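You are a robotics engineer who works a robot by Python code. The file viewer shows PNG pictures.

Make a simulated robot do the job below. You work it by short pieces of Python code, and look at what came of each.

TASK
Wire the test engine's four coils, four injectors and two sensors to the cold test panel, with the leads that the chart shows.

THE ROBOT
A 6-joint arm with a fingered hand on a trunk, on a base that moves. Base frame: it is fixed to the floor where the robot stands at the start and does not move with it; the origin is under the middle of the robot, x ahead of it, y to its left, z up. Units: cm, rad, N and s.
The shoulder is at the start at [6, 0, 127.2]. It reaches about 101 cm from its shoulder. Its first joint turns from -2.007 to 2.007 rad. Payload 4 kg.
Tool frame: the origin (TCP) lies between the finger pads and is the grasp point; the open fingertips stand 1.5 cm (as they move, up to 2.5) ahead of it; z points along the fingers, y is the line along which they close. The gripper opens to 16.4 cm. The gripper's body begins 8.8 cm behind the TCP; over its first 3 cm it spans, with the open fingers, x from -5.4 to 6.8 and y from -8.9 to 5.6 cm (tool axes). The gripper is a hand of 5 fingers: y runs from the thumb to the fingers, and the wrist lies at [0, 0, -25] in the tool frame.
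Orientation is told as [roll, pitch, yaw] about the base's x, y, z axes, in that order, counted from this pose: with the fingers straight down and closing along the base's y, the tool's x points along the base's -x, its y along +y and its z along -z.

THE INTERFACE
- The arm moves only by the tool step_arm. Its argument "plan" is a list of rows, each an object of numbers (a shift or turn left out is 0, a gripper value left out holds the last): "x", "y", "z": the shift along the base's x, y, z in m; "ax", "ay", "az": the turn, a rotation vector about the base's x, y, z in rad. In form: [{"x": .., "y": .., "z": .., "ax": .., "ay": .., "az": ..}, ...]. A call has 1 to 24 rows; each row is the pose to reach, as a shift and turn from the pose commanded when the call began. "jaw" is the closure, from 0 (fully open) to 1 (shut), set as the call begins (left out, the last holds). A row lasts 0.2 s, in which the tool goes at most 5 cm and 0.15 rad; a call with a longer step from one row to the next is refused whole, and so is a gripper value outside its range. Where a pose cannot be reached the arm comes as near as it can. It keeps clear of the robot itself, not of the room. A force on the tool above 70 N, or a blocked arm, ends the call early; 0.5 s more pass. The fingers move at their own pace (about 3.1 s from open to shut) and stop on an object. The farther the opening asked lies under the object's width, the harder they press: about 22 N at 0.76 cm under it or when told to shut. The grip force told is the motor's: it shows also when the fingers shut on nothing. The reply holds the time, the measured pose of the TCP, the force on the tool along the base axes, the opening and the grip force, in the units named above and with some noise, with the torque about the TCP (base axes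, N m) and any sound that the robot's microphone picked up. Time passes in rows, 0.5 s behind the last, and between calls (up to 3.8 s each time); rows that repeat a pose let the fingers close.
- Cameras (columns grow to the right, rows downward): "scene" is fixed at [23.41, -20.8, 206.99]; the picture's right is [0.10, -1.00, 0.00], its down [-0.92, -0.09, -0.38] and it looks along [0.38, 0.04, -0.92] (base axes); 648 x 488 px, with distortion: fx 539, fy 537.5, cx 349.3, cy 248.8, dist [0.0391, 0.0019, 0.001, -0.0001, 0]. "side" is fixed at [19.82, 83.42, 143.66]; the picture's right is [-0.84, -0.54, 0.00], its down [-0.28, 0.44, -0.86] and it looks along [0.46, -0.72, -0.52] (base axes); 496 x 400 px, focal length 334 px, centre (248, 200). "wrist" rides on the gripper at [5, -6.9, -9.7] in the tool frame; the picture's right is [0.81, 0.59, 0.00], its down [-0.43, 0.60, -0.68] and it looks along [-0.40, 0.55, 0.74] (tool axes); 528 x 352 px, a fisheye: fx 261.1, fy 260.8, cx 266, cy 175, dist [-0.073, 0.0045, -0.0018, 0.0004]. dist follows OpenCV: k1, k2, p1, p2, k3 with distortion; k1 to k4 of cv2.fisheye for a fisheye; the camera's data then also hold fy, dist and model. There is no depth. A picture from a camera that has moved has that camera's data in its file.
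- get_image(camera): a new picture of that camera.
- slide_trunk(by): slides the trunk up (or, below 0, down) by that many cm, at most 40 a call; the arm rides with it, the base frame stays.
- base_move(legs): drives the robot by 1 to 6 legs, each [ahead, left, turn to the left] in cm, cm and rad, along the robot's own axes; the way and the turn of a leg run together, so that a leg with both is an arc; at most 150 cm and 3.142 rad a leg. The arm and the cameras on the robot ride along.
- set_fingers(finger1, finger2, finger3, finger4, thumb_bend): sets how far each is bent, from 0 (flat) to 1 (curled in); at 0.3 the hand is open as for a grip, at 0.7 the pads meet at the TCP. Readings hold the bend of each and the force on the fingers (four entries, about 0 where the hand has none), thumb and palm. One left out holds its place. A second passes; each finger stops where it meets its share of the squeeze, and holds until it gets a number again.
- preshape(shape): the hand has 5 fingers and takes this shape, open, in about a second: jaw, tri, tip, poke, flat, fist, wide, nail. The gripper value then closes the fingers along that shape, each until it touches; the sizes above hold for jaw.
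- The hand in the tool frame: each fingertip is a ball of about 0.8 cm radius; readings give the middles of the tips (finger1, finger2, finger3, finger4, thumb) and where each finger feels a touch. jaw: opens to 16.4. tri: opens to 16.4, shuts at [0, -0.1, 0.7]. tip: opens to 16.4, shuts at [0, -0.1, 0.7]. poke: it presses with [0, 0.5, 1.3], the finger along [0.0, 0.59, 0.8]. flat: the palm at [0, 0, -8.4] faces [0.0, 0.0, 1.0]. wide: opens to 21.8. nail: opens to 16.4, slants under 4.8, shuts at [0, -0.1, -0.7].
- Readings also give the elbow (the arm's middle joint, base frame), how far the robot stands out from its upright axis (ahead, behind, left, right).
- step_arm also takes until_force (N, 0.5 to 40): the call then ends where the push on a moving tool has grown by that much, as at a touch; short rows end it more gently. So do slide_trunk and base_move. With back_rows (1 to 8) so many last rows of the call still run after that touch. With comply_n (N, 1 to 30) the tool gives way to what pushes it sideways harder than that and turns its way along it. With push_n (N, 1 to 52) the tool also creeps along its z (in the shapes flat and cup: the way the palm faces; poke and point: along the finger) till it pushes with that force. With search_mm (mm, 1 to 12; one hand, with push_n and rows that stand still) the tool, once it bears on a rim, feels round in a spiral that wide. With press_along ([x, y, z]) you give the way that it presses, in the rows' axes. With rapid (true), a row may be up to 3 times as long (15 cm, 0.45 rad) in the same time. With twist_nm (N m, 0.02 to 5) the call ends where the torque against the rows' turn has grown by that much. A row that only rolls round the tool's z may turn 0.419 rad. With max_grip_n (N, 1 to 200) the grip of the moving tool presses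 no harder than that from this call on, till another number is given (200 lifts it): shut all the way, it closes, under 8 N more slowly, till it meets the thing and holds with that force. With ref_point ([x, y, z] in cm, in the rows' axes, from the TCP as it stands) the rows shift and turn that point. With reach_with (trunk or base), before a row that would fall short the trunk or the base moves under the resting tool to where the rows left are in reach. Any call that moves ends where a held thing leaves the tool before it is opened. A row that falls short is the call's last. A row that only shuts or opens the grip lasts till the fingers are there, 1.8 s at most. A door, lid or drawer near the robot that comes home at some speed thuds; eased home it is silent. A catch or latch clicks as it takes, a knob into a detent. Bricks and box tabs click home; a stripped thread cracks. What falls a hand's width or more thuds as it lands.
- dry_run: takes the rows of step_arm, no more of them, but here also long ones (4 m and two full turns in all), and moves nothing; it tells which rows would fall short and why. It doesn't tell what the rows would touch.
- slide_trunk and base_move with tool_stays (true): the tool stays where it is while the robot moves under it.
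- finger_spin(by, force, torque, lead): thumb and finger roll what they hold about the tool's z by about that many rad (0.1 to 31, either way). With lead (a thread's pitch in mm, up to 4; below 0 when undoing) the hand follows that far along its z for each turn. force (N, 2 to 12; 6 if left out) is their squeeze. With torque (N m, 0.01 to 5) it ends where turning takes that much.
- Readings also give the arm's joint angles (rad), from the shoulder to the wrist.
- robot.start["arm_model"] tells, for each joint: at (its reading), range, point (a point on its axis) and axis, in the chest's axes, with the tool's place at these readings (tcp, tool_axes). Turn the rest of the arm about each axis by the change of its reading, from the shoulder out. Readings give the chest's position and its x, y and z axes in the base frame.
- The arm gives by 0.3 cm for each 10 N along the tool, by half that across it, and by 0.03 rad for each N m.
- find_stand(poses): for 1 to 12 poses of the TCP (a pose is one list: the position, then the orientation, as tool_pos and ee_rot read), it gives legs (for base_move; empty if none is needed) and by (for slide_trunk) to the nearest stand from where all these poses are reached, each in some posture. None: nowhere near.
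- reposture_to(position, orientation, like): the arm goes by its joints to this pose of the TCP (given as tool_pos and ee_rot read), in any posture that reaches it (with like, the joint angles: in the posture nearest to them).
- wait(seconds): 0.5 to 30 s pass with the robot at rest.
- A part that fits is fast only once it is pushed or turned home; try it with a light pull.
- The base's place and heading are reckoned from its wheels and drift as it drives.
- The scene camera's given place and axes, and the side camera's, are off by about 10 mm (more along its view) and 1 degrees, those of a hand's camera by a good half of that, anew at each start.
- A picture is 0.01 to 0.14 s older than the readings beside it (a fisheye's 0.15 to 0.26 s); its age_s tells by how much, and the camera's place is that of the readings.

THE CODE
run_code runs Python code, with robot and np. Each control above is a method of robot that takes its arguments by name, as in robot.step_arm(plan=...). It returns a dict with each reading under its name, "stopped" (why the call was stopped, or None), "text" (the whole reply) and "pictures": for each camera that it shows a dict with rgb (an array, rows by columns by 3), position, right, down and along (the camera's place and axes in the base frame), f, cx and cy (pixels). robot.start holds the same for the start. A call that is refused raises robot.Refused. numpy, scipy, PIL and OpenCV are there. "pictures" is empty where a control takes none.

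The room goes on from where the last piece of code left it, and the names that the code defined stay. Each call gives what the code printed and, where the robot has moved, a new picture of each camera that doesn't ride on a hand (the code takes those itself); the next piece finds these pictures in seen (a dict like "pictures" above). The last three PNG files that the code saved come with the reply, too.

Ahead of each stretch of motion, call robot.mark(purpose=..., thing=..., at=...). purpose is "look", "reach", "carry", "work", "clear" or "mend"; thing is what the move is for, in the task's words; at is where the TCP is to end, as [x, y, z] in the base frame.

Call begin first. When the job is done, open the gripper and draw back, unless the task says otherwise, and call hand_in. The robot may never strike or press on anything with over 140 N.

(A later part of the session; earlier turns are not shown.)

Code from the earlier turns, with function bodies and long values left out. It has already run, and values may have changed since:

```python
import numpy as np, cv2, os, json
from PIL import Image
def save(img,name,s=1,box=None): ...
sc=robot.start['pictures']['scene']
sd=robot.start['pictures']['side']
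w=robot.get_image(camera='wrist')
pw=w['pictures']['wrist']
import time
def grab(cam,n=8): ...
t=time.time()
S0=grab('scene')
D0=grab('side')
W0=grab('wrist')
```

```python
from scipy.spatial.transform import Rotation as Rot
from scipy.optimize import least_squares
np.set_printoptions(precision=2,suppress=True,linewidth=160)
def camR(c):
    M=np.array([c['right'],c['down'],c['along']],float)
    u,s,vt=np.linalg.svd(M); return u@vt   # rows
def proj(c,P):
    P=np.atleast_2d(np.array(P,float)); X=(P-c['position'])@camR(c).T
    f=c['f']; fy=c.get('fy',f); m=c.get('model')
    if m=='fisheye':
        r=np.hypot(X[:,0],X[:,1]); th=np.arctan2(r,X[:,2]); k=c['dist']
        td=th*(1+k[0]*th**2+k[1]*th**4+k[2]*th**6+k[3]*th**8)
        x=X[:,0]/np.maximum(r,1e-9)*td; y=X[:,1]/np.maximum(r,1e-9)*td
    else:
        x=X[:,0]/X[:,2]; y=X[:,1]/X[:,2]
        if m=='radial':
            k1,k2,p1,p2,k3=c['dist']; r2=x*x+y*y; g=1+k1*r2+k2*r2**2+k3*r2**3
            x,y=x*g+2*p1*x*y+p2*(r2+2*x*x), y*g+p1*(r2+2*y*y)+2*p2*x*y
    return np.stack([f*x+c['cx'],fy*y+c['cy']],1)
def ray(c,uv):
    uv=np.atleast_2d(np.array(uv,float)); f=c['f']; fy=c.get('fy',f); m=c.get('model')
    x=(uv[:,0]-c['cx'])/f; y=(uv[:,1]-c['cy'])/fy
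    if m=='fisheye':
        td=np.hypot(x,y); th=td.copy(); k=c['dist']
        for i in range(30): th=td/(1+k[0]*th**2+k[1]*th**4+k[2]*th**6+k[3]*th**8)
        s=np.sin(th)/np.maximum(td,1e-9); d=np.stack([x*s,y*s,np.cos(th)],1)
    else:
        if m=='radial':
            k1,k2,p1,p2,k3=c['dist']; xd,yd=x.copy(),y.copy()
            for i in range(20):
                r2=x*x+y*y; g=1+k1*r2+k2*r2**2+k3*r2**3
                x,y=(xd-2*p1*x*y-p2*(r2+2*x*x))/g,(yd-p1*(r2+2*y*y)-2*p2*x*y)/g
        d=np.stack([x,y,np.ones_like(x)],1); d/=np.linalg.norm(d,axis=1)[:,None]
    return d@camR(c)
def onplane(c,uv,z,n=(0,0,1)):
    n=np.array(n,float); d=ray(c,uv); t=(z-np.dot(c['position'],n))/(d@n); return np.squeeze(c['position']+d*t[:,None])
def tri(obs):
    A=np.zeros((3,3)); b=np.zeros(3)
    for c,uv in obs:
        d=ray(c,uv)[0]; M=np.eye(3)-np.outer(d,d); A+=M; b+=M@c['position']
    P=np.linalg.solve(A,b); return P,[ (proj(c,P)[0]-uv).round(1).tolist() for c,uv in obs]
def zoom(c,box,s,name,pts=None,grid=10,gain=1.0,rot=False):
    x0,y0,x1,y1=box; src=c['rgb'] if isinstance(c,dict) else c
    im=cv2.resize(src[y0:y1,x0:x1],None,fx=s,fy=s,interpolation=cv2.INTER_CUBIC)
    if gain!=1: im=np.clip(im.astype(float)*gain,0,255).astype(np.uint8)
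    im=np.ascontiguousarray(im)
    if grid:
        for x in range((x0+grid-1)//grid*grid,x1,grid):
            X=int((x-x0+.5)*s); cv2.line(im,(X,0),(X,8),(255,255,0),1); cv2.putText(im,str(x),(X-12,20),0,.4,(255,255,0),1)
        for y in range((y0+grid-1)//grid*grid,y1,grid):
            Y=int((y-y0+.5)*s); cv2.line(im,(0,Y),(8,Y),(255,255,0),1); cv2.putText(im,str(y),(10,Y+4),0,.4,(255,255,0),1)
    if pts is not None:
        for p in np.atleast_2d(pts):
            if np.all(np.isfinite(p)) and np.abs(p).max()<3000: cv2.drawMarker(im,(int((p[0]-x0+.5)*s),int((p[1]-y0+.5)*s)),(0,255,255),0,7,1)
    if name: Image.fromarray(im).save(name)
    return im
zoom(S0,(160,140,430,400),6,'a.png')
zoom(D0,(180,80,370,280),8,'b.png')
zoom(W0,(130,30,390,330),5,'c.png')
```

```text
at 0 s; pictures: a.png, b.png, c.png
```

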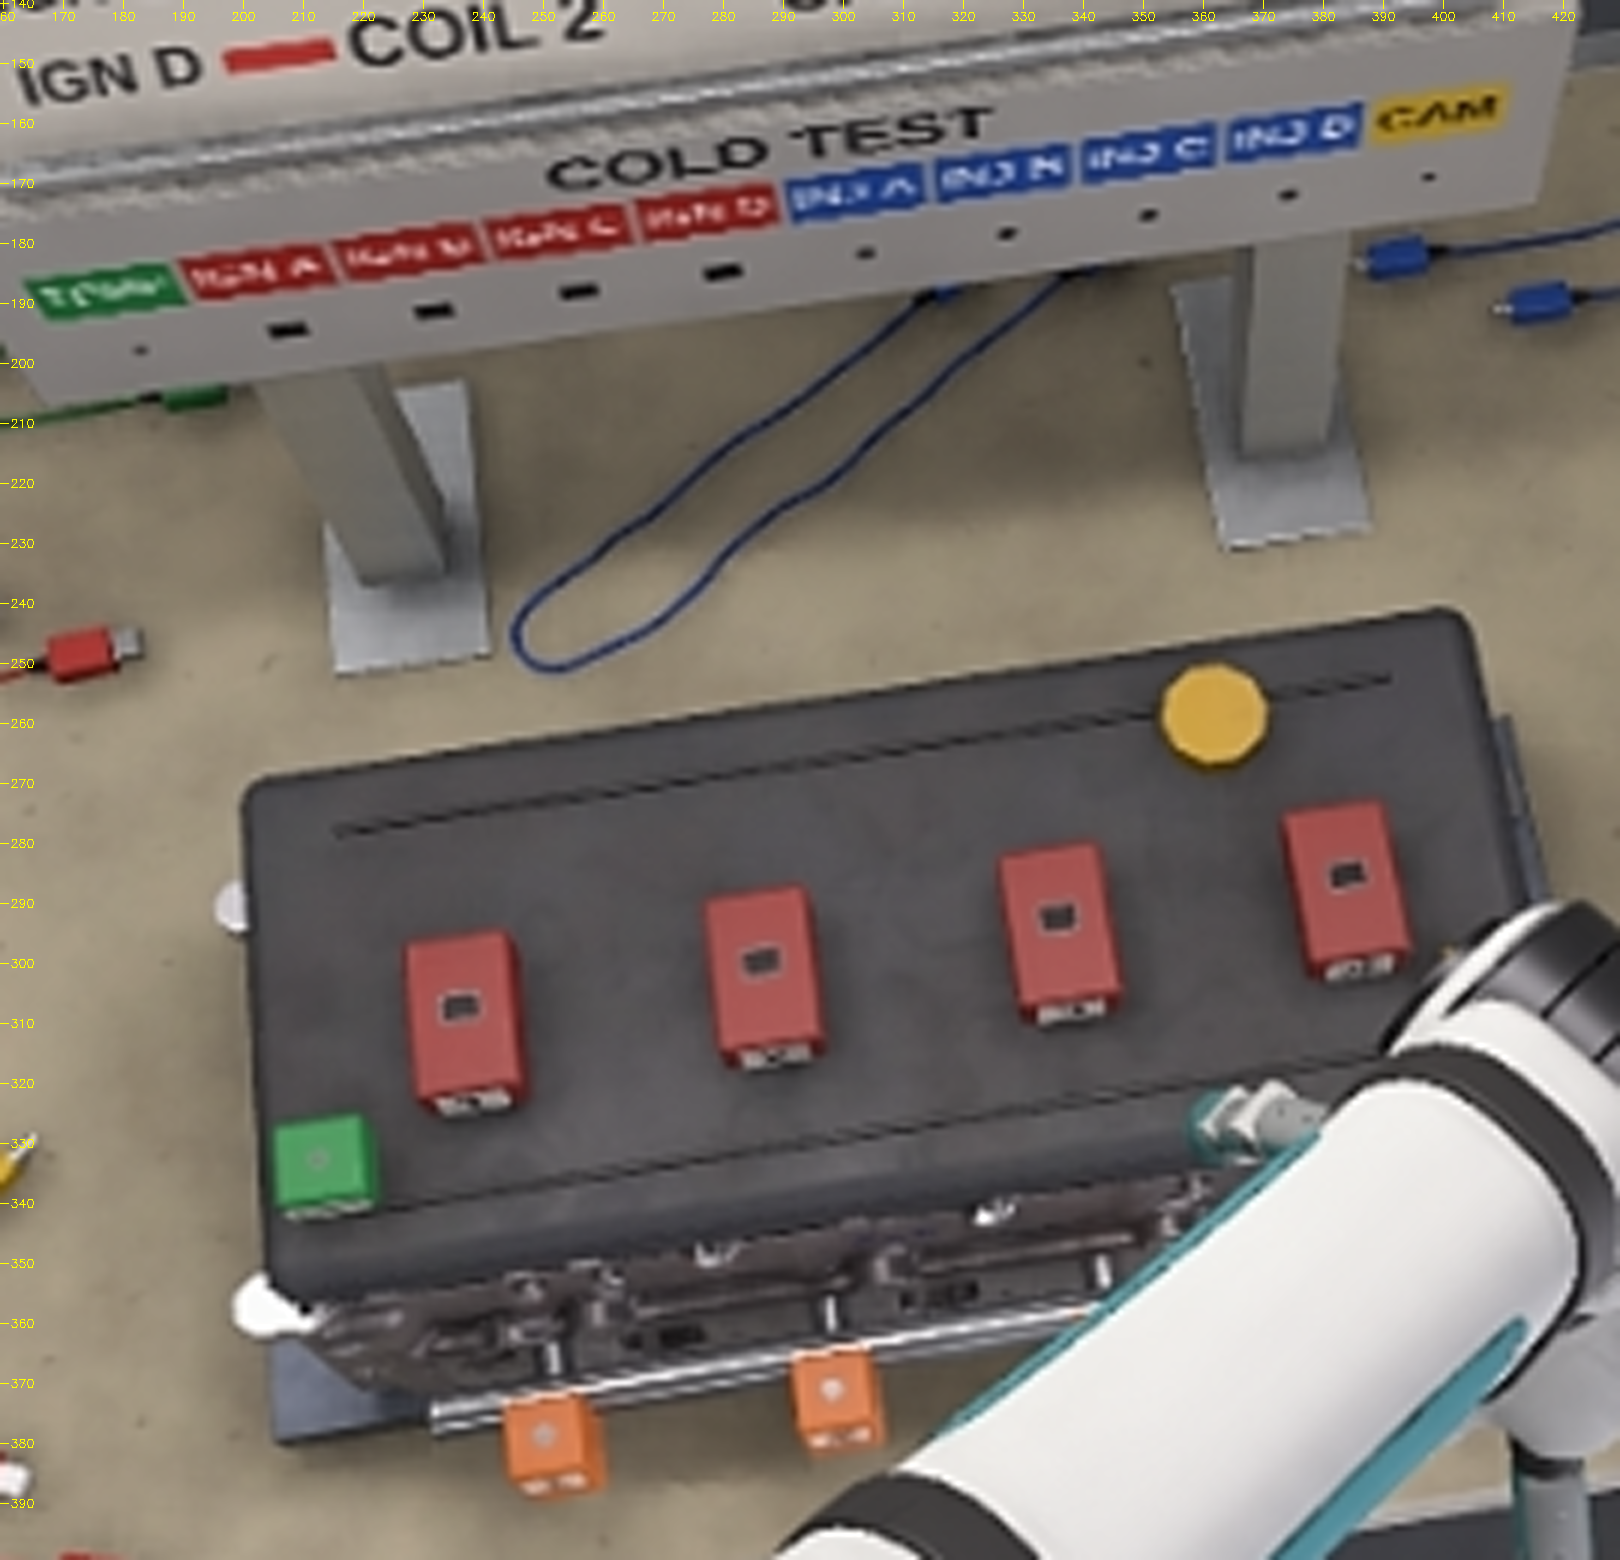

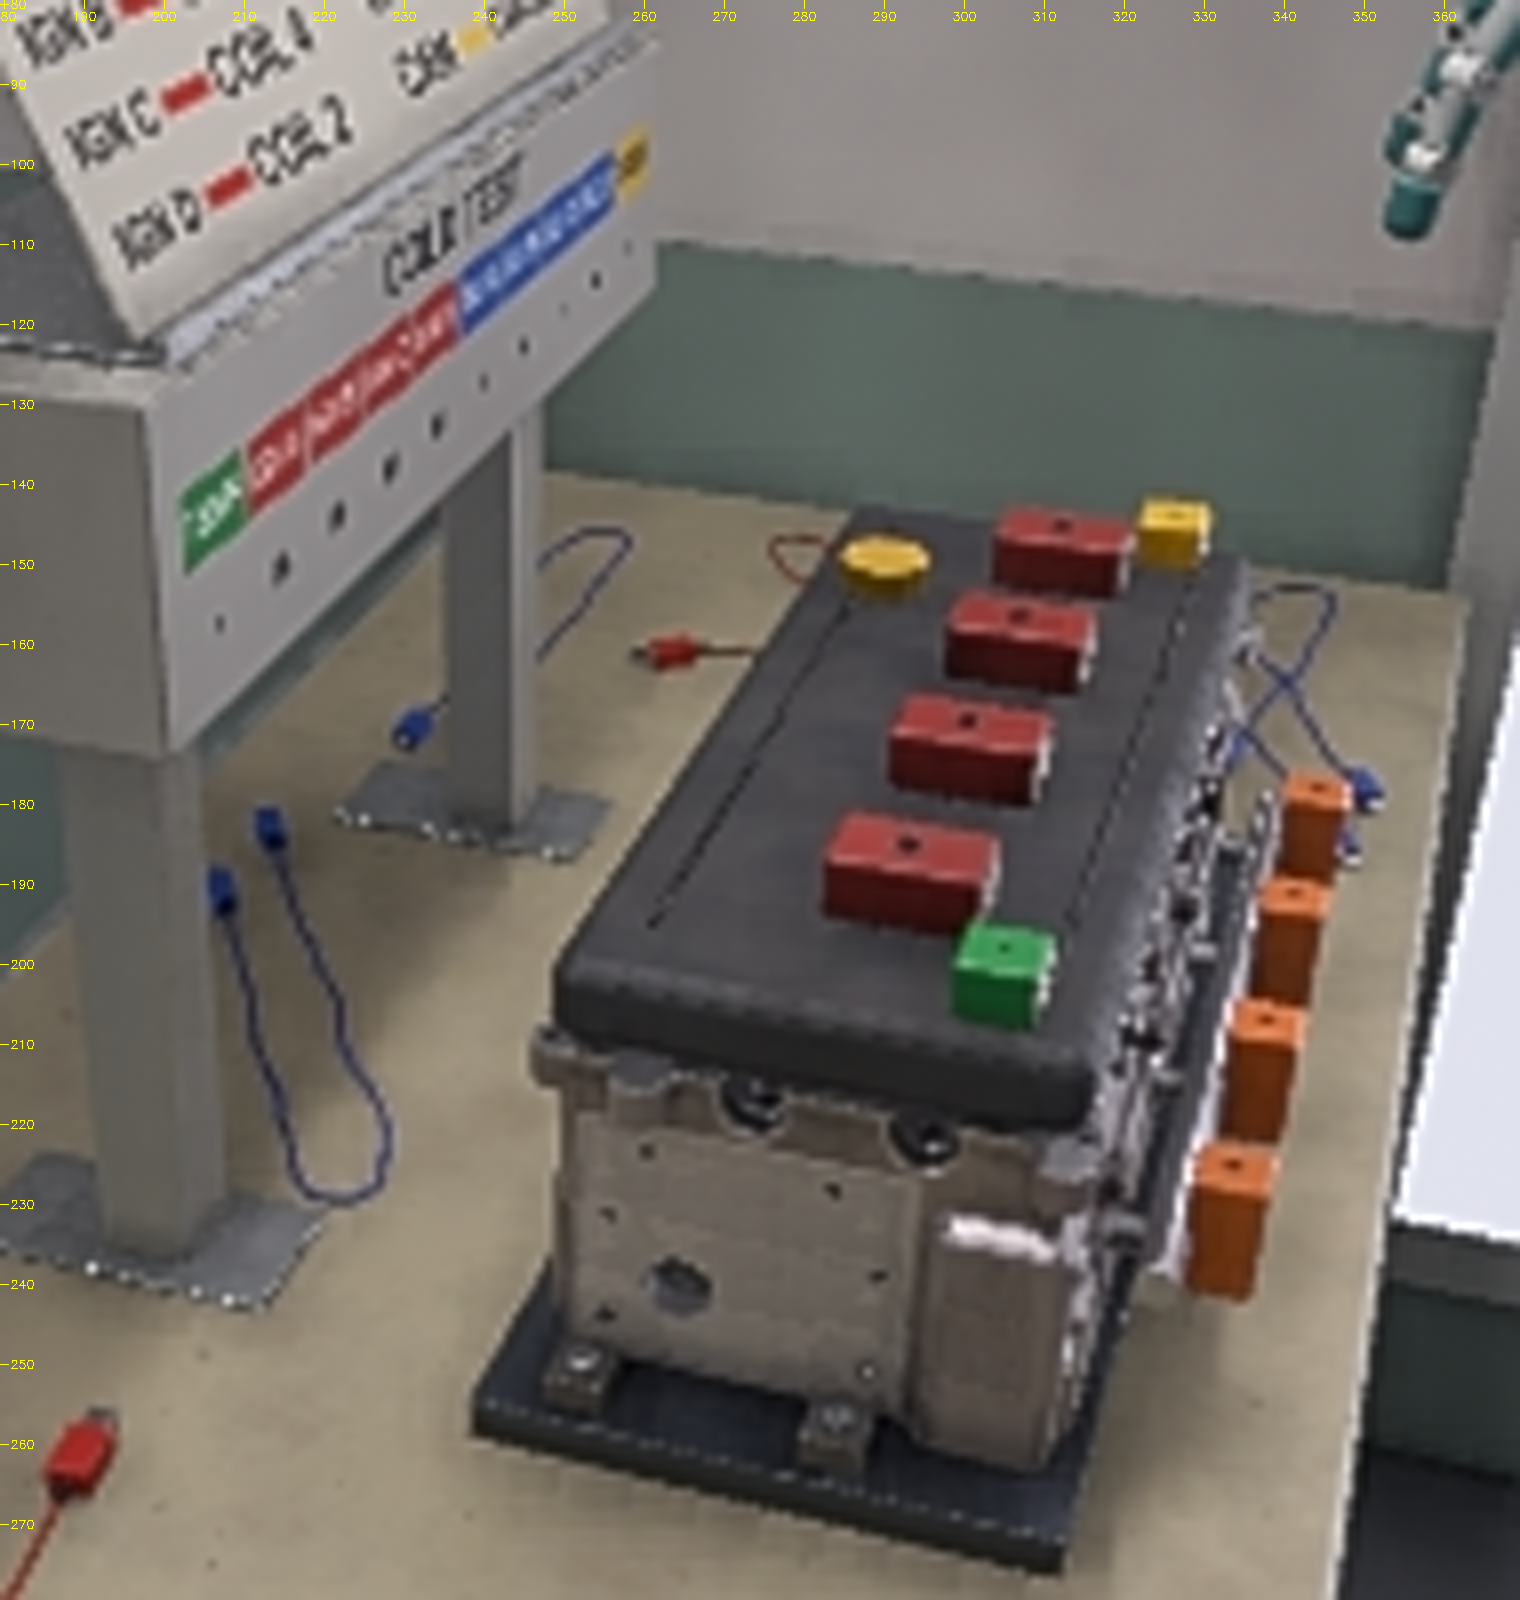

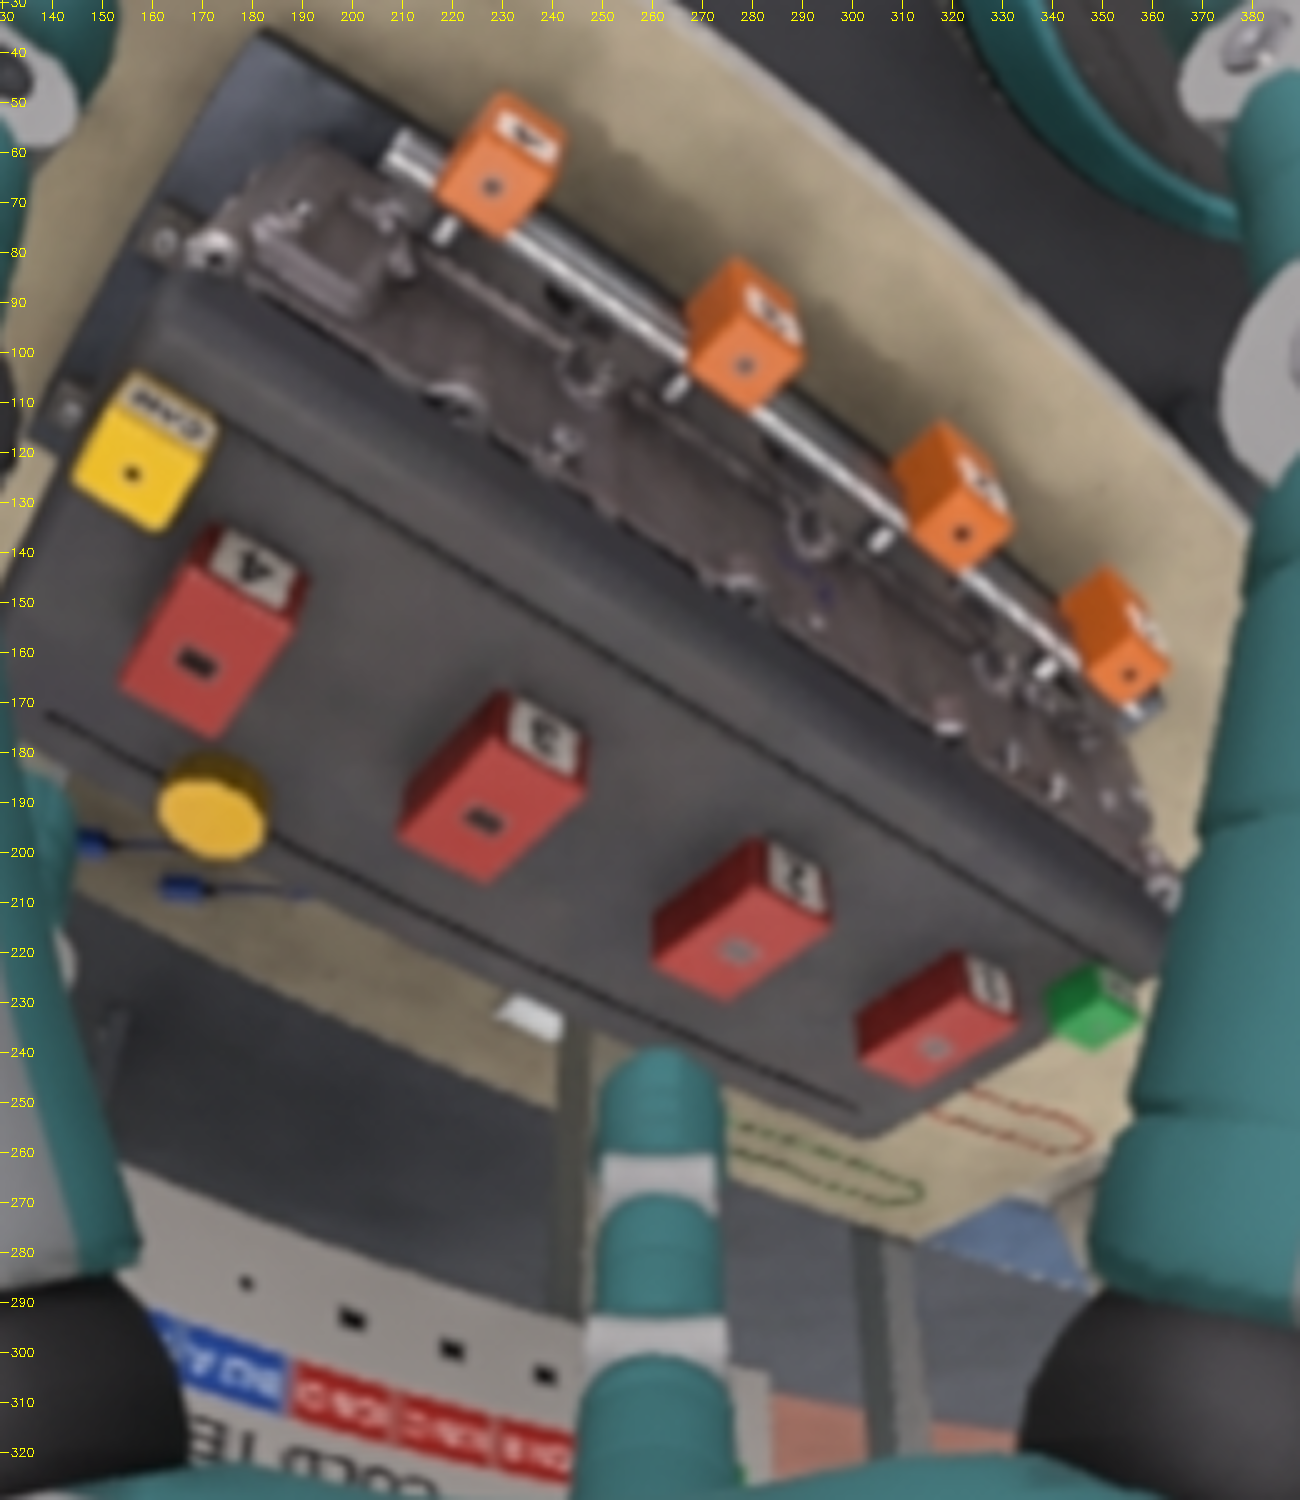

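```python
def zp(box,s,d): return {k:np.array([box[0]+v[0]/s-.5,box[1]+v[1]/s-.5]) for k,v in d.items()}
oS=zp((160,140),6,dict(TEMP=(140,350),IGNA=(288,330),IGNB=(434,311),IGNC=(579,291),IGND=(723,271),INJA=(865,253),INJB=(1007,234),INJC=(1148,215),INJD=(1288,195),CAM=(1428,177),
 c1=(460,1007),c2=(761,961),c3=(1057,917),c4=(1347,874),temp=(318,1159),i1=(544,1436),i2=(832,1389),oil=(1215,714),fLfl=(335,674),fLfr=(491,655),fRfl=(1222,550),fRfr=(1371,528),fRbl=(1172,286)))
oD=zp((180,80),8,dict(TEMP=(220,623),IGNA=(281,568),IGNB=(337,516),IGNC=(390,468),IGND=(437,425),INJA=(484,382),INJB=(524,345),INJC=(564,308),INJD=(595,280),CAM=(628,247),
 c1=(908,845),c2=(967,720),c3=(1018,616),c4=(1062,525),cam=(1176,515),temp=(1004,947),i1=(1233,1164),i2=(1266,1020),i3=(1293,894),i4=(1319,788),oil=(885,558),fLfl=(262,1305),fLfr=(325,1215),fRfl=(570,857),fRfr=(612,801),fRbl=(333,815)))
oW=zp((130,30),5,dict(i4=(491,187),i3=(744,365),i2=(962,533),i1=(1129,674),cam=(132,474),c4=(197,662),c3=(483,820),c2=(738,950),c1=(935,1047),oil=(211,815),INJA=(246,1282),IGND=(352,1318),IGNC=(452,1349),IGNB=(545,1374)))
oS.update(zp((30,180),6,dict(r1a=(713,372),r1b=(860,411),ya=(589,992),yb=(762,942),r2a=(742,1224),r2b=(870,1342))))
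oD.update(zp((70,220),6,dict(r1a=(603,315),r1b=(720,248),ya=(1104,552),yb=(1134,430),r2a=(1379,514),r2b=(1521,465),ga=(440,186),gb=(560,132))))
for k in set(oS)|set(oD)|set(oW):
    ob=[(c,o[k]) for c,o in((S0,oS),(D0,oD),(W0,oW)) if k in o]
    if len(ob)>1: print(k,*tri(ob))
for i in range(4):
    p=robot.get_image(camera='wrist'); print(p['text'],p['taken'],p['pictures']['wrist']['position'].tolist(),p['pictures']['wrist']['along'].tolist())
```

```text
c3 [ 59.3  -15.66  96.99] [[5.7, -2.6], [0.0, 1.5], [6.6, 3.7]]
fRfr [ 84.66 -25.18  77.09] [[-0.3, -1.4], [0.8, 0.4]]
r1b [73.36 30.04 77.96] [[-0.7, -2.5], [2.0, 1.1]]
r2b [35.53 21.12 76.94] [[0.2, -3.8], [3.1, 1.3]]
CAM [ 84.49 -25.28 106.9 ] [[-0.2, -0.8], [0.4, 0.2]]
INJA [ 80.57  -6.75 105.6 ] [[5.9, -1.8], [-0.0, 2.4], [4.3, 4.2]]
INJD [ 83.32 -20.37 106.77] [[-0.2, -0.7], [0.4, 0.2]]
c4 [ 61.57 -25.74  97.37] [[5.2, -1.8], [0.2, 0.9], [6.0, 4.0]]
c2 [56.83 -5.3  96.8 ] [[5.6, -3.1], [0.1, 2.1], [5.6, 3.6]]
i2 [44.13 -8.53 85.52] [[5.2, -3.7], [0.2, 1.8], [5.6, 2.7]]
fLfr [75.26 12.66 76.96] [[-0.6, -2.5], [1.8, 0.9]]
yb [50.44 28.89 77.48] [[-0.3, -3.5], [2.9, 1.4]]
r1a [74.55 36.67 78.22] [[-0.8, -2.8], [2.4, 1.2]]
INJB [ 80.8  -10.55 106.83] [[-0.2, -0.9], [0.5, 0.3]]
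i4 [ 49.55 -29.87  85.97] [[-0.6, -0.3], [1.2, -1.2]]
i1 [41.57  1.83 85.44] [[5.4, -4.2], [0.6, 2.5], [4.7, 2.8]]
fRbl [ 95.78 -15.29  77.48] [[-0.4, -1.4], [0.8, 0.5]]
IGNB [ 77.12   8.33 105.33] [[5.8, -2.7], [0.0, 2.9], [4.1, 3.4]]
IGNA [ 74.83  14.19 106.56] [[-0.5, -1.6], [1.1, 0.7]]
TEMP [ 73.57  19.16 106.59] [[-0.6, -1.8], [1.2, 0.8]]
INJC [ 81.92 -15.48 106.98] [[-0.2, -0.7], [0.4, 0.2]]
IGNC [ 78.29   3.29 105.42] [[5.8, -2.4], [-0.0, 2.7], [4.2, 3.6]]
temp [47.93  9.95 97.44] [[-0.2, -2.6], [1.9, 0.8]]
fLfl [73.57 19.12 77.28] [[-0.5, -2.4], [1.8, 0.9]]
cam [ 58.65 -32.06  96.81] [[-0.2, -0.2], [0.5, -0.6]]
ya [47.92 35.27 77.51] [[-0.2, -4.0], [3.5, 1.7]]
i3 [ 47.19 -19.91  85.69] [[-0.4, -0.2], [0.6, -0.6]]
c1 [54.31  5.1  96.63] [[5.5, -3.6], [0.1, 2.6], [4.9, 3.1]]
fRfl [ 83.09 -18.67  77.12] [[-0.4, -1.9], [1.1, 0.6]]
r2a [39.48 27.07 77.12] [[0.1, -3.8], [3.2, 1.5]]
oil [ 67.83 -20.55  96.04] [[5.3, -1.9], [0.3, 1.3], [5.1, 3.9]]
IGND [ 79.5   -1.71 105.45] [[5.7, -2.1], [-0.0, 2.5], [4.2, 3.8]]
taken  [37.63, -36.66, 124.15] [0.3986, 0.5481, -0.7353]
taken  [37.63, -36.66, 124.15] [0.3986, 0.5481, -0.7353]
taken  [37.63, -36.66, 124.15] [0.3986, 0.5481, -0.7353]
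taken  [37.63, -36.66, 124.15] [0.3986, 0.5481, -0.7353]
at 0 s; pictures: none, as the robot has not moved
```

```python
st=robot.start
def Rtool(rpy):
    return Rot.from_euler('xyz',rpy).as_matrix()@np.diag([-1.,1,-1])
R0=Rtool(st['ee_rot']); p0=np.array(st['tool_pos'])
tips=np.array(st['fingertips'])@R0.T+p0
zoom(D0,(340,0,440,130),11,'a.png',proj(D0,tips))
zoom(S0,(340,280,490,440),9,'b.png',proj(S0,tips))
zoom(W0,(0,0,528,352),3,'c.png',proj(W0,tips),grid=20)
print(proj(D0,tips),proj(S0,tips),proj(W0,tips))
```

```text
[[407.19 108.  ]
 [389.28 114.42]
 [354.41 109.08]
 [354.25 100.52]
 [384.3   99.92]] [[425.03 411.21]
 [365.72 385.52]
 [370.73 324.92]
 [428.55 312.85]
 [463.27 363.58]] [[393.26  34.77]
 [398.79 197.05]
 [269.32 252.17]
 [139.25 196.09]
 [143.94  32.94]]
at 0 s; pictures: a.png, b.png, c.png
```

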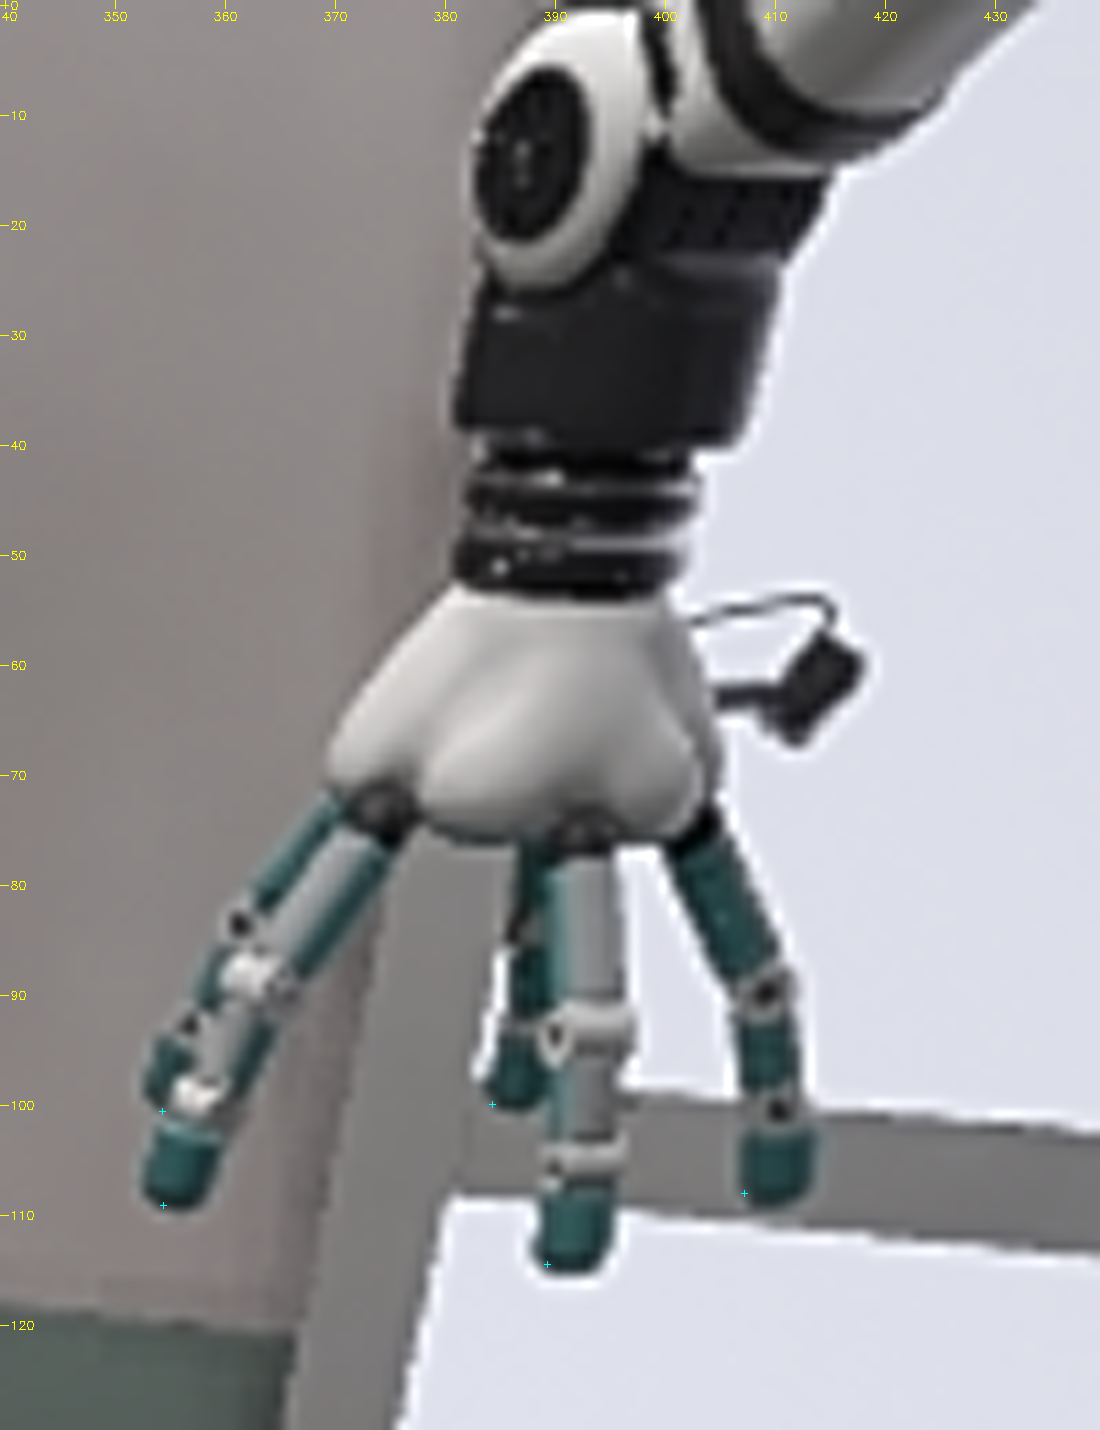

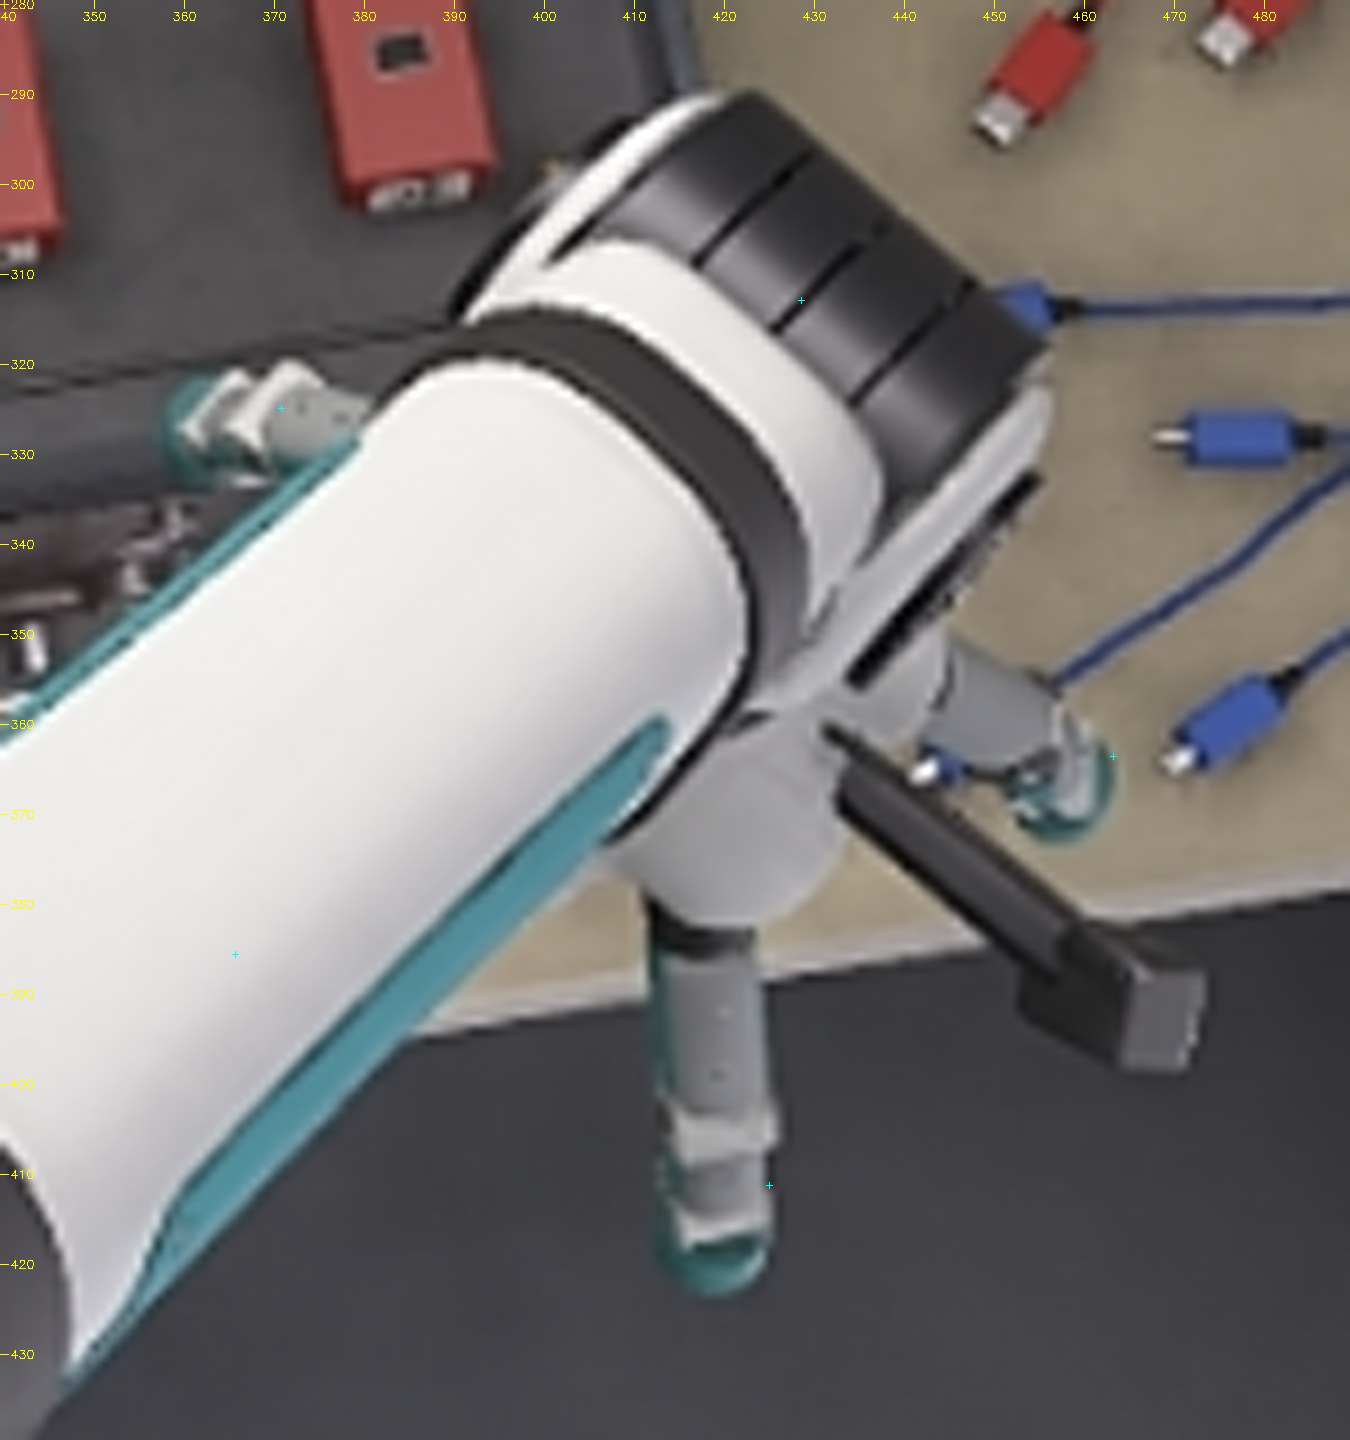

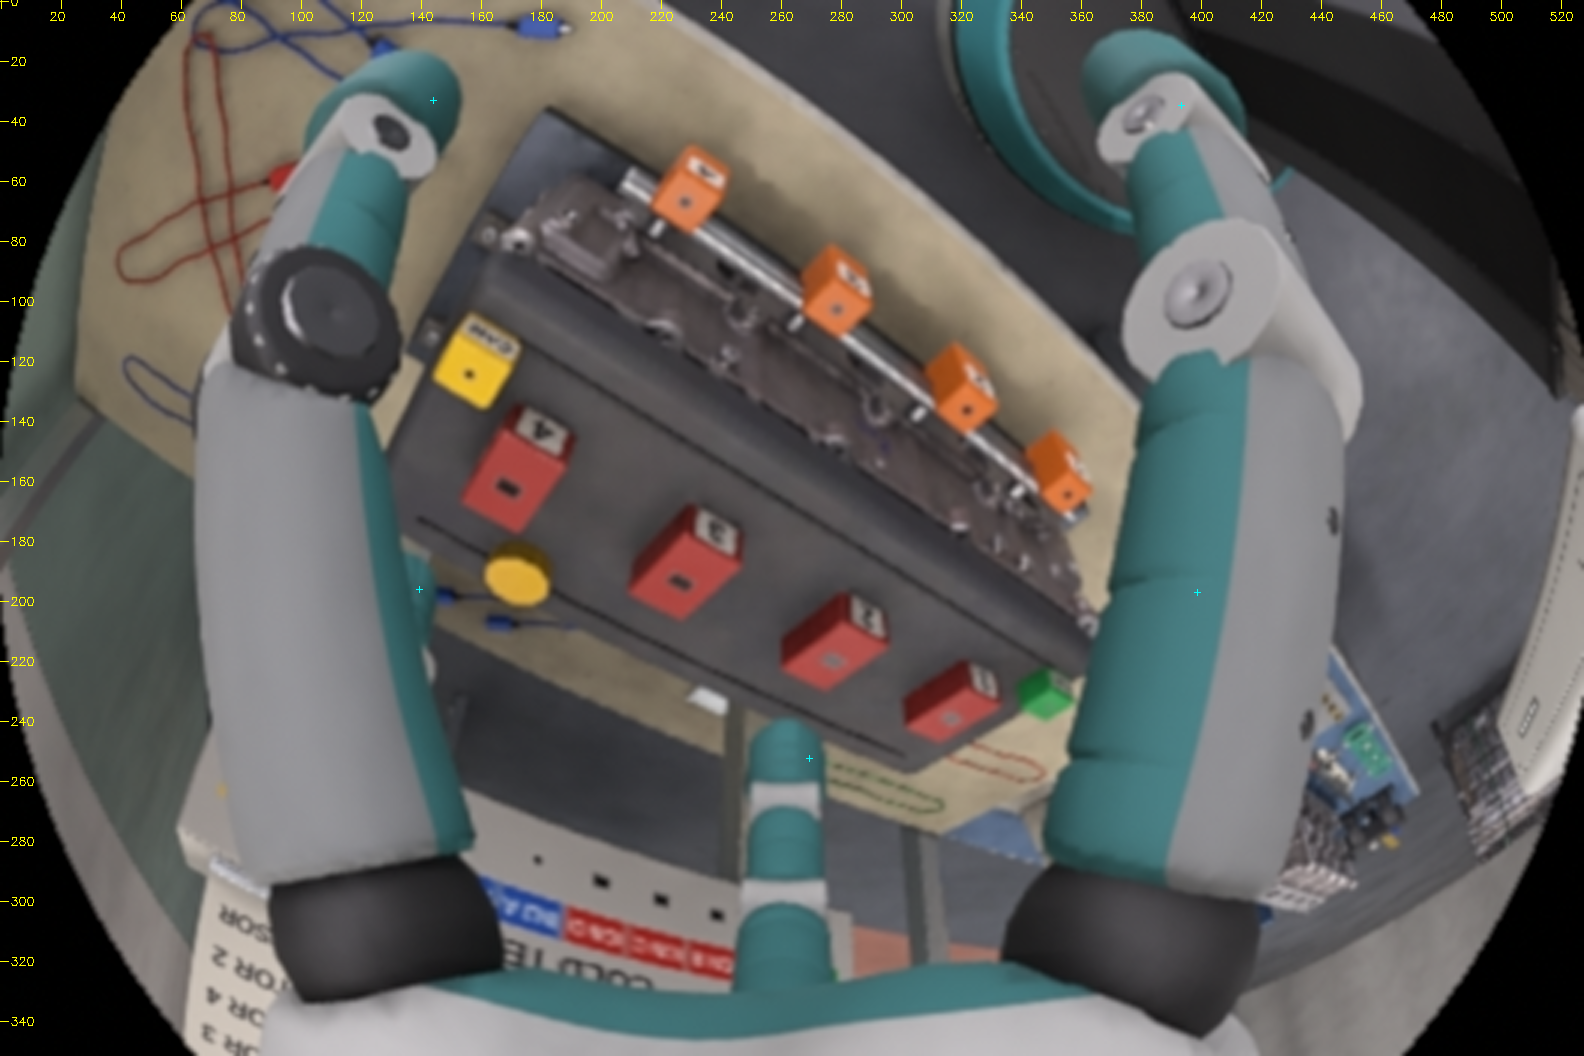

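```python
# nominal wrist cam in tool frame, from the start picture
Rc_t=camR(W0)@R0            # rows: cam axes in tool coords
pc_t=R0.T@(W0['position']-p0)
print(Rc_t,pc_t)
def adj(c,x):
    d=dict(c); R=camR(c); d['position']=c['position']+x[:3]@R; R2=Rot.from_rotvec(x[3:6]).as_matrix()@R
    d['right'],d['down'],d['along']=R2; return d
VIEWS={'S0':('S',S0),'D0':('D',D0),'W0':('W',W0)}
OBS=[]  # (view,name,uv,sigma)
for v,o in(('S0',oS),('D0',oD),('W0',oW)):
    for k,uv in o.items(): OBS.append((v,k,uv,0.8 if k[0] in 'fryg' or k=='oil' else 0.3))
KNOWN=[] # (view,P,uv,sigma)
for i,uv in zp((340,0),11,{0:(777,1172),1:(575,1240),2:(178,1178),4:(515,1080)}).items(): KNOWN.append(('D0',tips[i],uv,0.8))
for i,uv in zp((340,280),9,{0:(712,1245),2:(212,430),4:(1062,788)}).items(): KNOWN.append(('S0',tips[i],uv,1.0))
for i,uv in zp((0,0),3,{0:(1140,85),4:(410,103),2:(788,752)}).items(): KNOWN.append(('W0',tips[i],uv,2.0))
PAN=['TEMP','IGNA','IGNB','IGNC','IGND','INJA','INJB','INJC','INJD','CAM']
CAL={'S':np.zeros(6),'D':np.zeros(6),'W':np.zeros(6)}
PT={}
DIRECT=[] # (name,P,sigma3)
def BA(verbose=True):
    global CAL,PT
    names=sorted({o[1] for o in OBS}); 
    names=[n for n in names if sum(o[1]==n for o in OBS)>1]
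    X0=[PT[n] if n in PT else tri([(adj(VIEWS[o[0]][1],CAL[VIEWS[o[0]][0]]),o[2]) for o in OBS if o[1]==n])[0] for n in names]
    ix={n:i for i,n in enumerate(names)}
    byv={v:[o for o in OBS if o[0]==v and o[1] in ix] for v in VIEWS}
    kv={v:[o for o in KNOWN if o[0]==v] for v in VIEWS}
    def res(x,rep=False):
        cal={'S':x[:6],'D':x[6:12],'W':x[12:18]}; P=x[18:].reshape(-1,3); r=[]
        for v,(t,c) in VIEWS.items():
            cc=adj(c,cal[t])
            if byv[v]:
                e=proj(cc,P[[ix[o[1]] for o in byv[v]]])-np.array([o[2] for o in byv[v]]); r.append((e/np.array([o[3] for o in byv[v]])[:,None]).ravel())
                if rep: print(v,'rms',np.sqrt((e**2).mean()).round(2),[(o[1],q.round(1).tolist()) for o,q in zip(byv[v],e) if np.abs(q).max()>2.5*o[3]])
            if kv[v]:
                e=proj(cc,[o[1] for o in kv[v]])-np.array([o[2] for o in kv[v]]); r.append((e/np.array([o[3] for o in kv[v]])[:,None]).ravel())
                if rep: print(v,'known',e.round(1).tolist())
        for t,s in(('S',1),('D',1),('W',.55)): r.append(cal[t][:3]/s); r.append(cal[t][3:]/(s*.0175))
        for grp in (PAN,['c1','c2','c3','c4'],['i1','i2','i3','i4']):
            Q=P[[ix[n] for n in grp]]; k=np.arange(len(grp))-(len(grp)-1)/2
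            m=Q.mean(0); d=k@Q/(k@k); d[2]=0
            r.append(((Q-m-np.outer(k,d))/0.02).ravel())
        Q=P[[ix[n] for n in ('fLfl','fLfr','fRfl','fRfr','fRbl')],2]; r.append((Q-Q.mean())/.05)
        Q=P[[ix[n] for n in ('r1a','r1b','r2a','r2b','ya','yb')],2]; r.append((Q-Q.mean())/.15)
        for n,Pk,s in DIRECT: r.append((P[ix[n]]-Pk)/s)
        return np.concatenate(r)
    s=least_squares(res,np.concatenate([CAL['S'],CAL['D'],CAL['W'],np.ravel(X0)]),loss='soft_l1',f_scale=2,x_scale='jac')
    x=s.x; CAL={'S':x[:6],'D':x[6:12],'W':x[12:18]}; PT={n:x[18:].reshape(-1,3)[i] for n,i in ix.items()}
    if verbose:
        res(x,True); sd=np.sqrt(np.diag(np.linalg.inv(s.jac.T@s.jac)))
        for j,t in enumerate('SDW'): print(t,CAL[t][:3],np.degrees(CAL[t][3:]),'sd',sd[6*j:6*j+3],np.degrees(sd[6*j+3:6*j+6]))
        for n in names: print(n,PT[n],sd[18+3*ix[n]:21+3*ix[n]])
BA()
```

```text
[[ 0.81  0.59 -0.  ]
 [-0.43  0.59 -0.68]
 [-0.4   0.55  0.74]] [ 4.91 -7.1  -9.58]
S0 rms 0.1 []
S0 known [[-0.0, -1.7], [0.4, 1.6], [-0.4, 0.5]]
D0 rms 0.17 []
D0 known [[0.2, 0.2], [0.1, 0.3], [1.0, 0.1], [1.1, 0.1]]
W0 rms 0.17 []
W0 known [[-0.4, 1.7], [-1.9, 0.4], [0.3, -1.0]]
S [0.69 0.02 1.08] [-0.34 -0.42 -0.25] sd [0.47 0.5  0.53] [0.29 0.26 0.26]
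D [ 1.   -0.24  0.59] [0.64 0.5  0.85] sd [0.62 0.31 0.66] [0.14 0.28 0.28]
W [ 0.55  0.17 -0.15] [ 0.1  -0.05 -0.37] sd [0.09 0.09 0.1 ] [0.24 0.26 0.24]
CAM [ 86.26 -26.92 104.87] [0.3  0.22 0.25]
IGNA [ 76.26  12.86 104.86] [0.31 0.33 0.25]
IGNB [ 77.51   7.89 104.86] [0.3  0.3  0.25]
IGNC [ 78.76   2.91 104.87] [0.3  0.28 0.25]
IGND [ 80.01  -2.06 104.86] [0.29 0.27 0.25]
INJA [ 81.26  -7.03 104.87] [0.29 0.25 0.25]
INJB [ 82.51 -12.01 104.87] [0.29 0.24 0.25]
INJC [ 83.76 -16.98 104.87] [0.29 0.23 0.25]
INJD [ 85.01 -21.95 104.86] [0.29 0.22 0.25]
TEMP [ 75.01  17.84 104.86] [0.32 0.35 0.25]
c1 [54.57  4.58 96.43] [0.22 0.25 0.2 ]
c2 [57.15 -5.64 96.44] [0.19 0.2  0.2 ]
c3 [ 59.73 -15.87  96.43] [0.18 0.16 0.2 ]
c4 [ 62.3  -26.06  96.44] [0.18 0.13 0.2 ]
cam [ 59.03 -31.51  96.  ] [0.19 0.12 0.21]
fLfl [75.22 17.78 74.51] [0.42 0.42 0.41]
fLfr [76.79 11.27 74.5 ] [0.42 0.39 0.41]
fRbl [ 98.04 -17.06  74.51] [0.5  0.39 0.41]
fRfl [ 84.84 -20.41  74.51] [0.42 0.34 0.41]
fRfr [ 86.49 -26.99  74.5 ] [0.42 0.35 0.41]
i1 [41.82  1.36 85.38] [0.22 0.24 0.23]
i2 [44.4  -8.85 85.38] [0.19 0.18 0.23]
i3 [ 46.99 -19.07  85.38] [0.17 0.14 0.23]
i4 [ 49.56 -29.26  85.38] [0.17 0.12 0.23]
oil [ 68.5  -20.84  95.21] [0.27 0.2  0.3 ]
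r1a [76.26 35.54 75.39] [0.49 0.5  0.37]
r1b [74.94 28.81 75.37] [0.46 0.46 0.37]
r2a [40.26 25.75 75.39] [0.36 0.42 0.36]
r2b [36.26 19.8  75.39] [0.33 0.39 0.35]
temp [48.85  8.61 96.08] [0.23 0.27 0.21]
ya [48.87 34.01 75.4 ] [0.39 0.46 0.36]
yb [51.43 27.59 75.4 ] [0.38 0.43 0.36]
at 0 s; pictures: none, as the robot has not moved
```

```python
robot.mark(purpose='reach',thing='red lead',at=[75,29,76])
r=robot.set_fingers(finger1=1.0,finger2=0.58,finger3=0.0,finger4=0.0,thumb_bend=0.58)
print(r['text'])
W1=grab('wrist',3); D1=grab('side',2); S1=grab('scene',2)
print({a:b for a,b in W1.items() if a in('position','right','down','along')})
zoom(D1,(330,0,450,130),10,'a.png')
zoom(W1,(0,0,528,352),3,'c.png',grid=20)
```

```text
clock: 2.0
tool_pos: [42.6, -29.39, 114.66]
ee_rot: [0.0, 0.002, 0.001]
wrist_force: [0.0, 0.5, -0.6]
mean force: [0.02, 0.0, 0.12]
ft_torque: [-0.01, -0.01, 0.0]
grip_width: 1.9
grip_force: 0.1
shape: fingers
bend: [0.7, 0.57, 0.01, 0.06, 0.57]
finger forces: [0.0, 0.0, 0.1, 0.1, 0.1, 0.0]
fingertips: [[1.34, -0.44, 0.03], [2.13, 2.78, 0.7], [-6.89, 9.47, -1.13], [-11.12, -3.56, -1.0], [0.01, -3.49, 0.58]]
joint angles: [0.681, 0.237, 0.0, 1.97, 0.0, 0.935, -2.25]
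elbow: [15.46, -7.64, 160.65]
trunk travel left (down, up): [-80.0, 19.0]
robot x, y, heading: [-0.22, 0.15, 0.003]
stands out: [54.9, 30.8, 30.8, 39.1]
chest position: [0.04, -0.01, 127.11]
chest axes: [[1.0, 0.0, -0.0008], [0.0, 1.0, 0.0001], [0.0008, -0.0001, 1.0]]
{'position': array([ 37.65, -36.55, 124.31]), 'right': array([-0.81,  0.59,  0.  ]), 'down': array([0.43, 0.6 , 0.68]), 'along': array([ 0.4 ,  0.55, -0.74])}
at 2 s; pictures: scene, side, a.png, c.png
```

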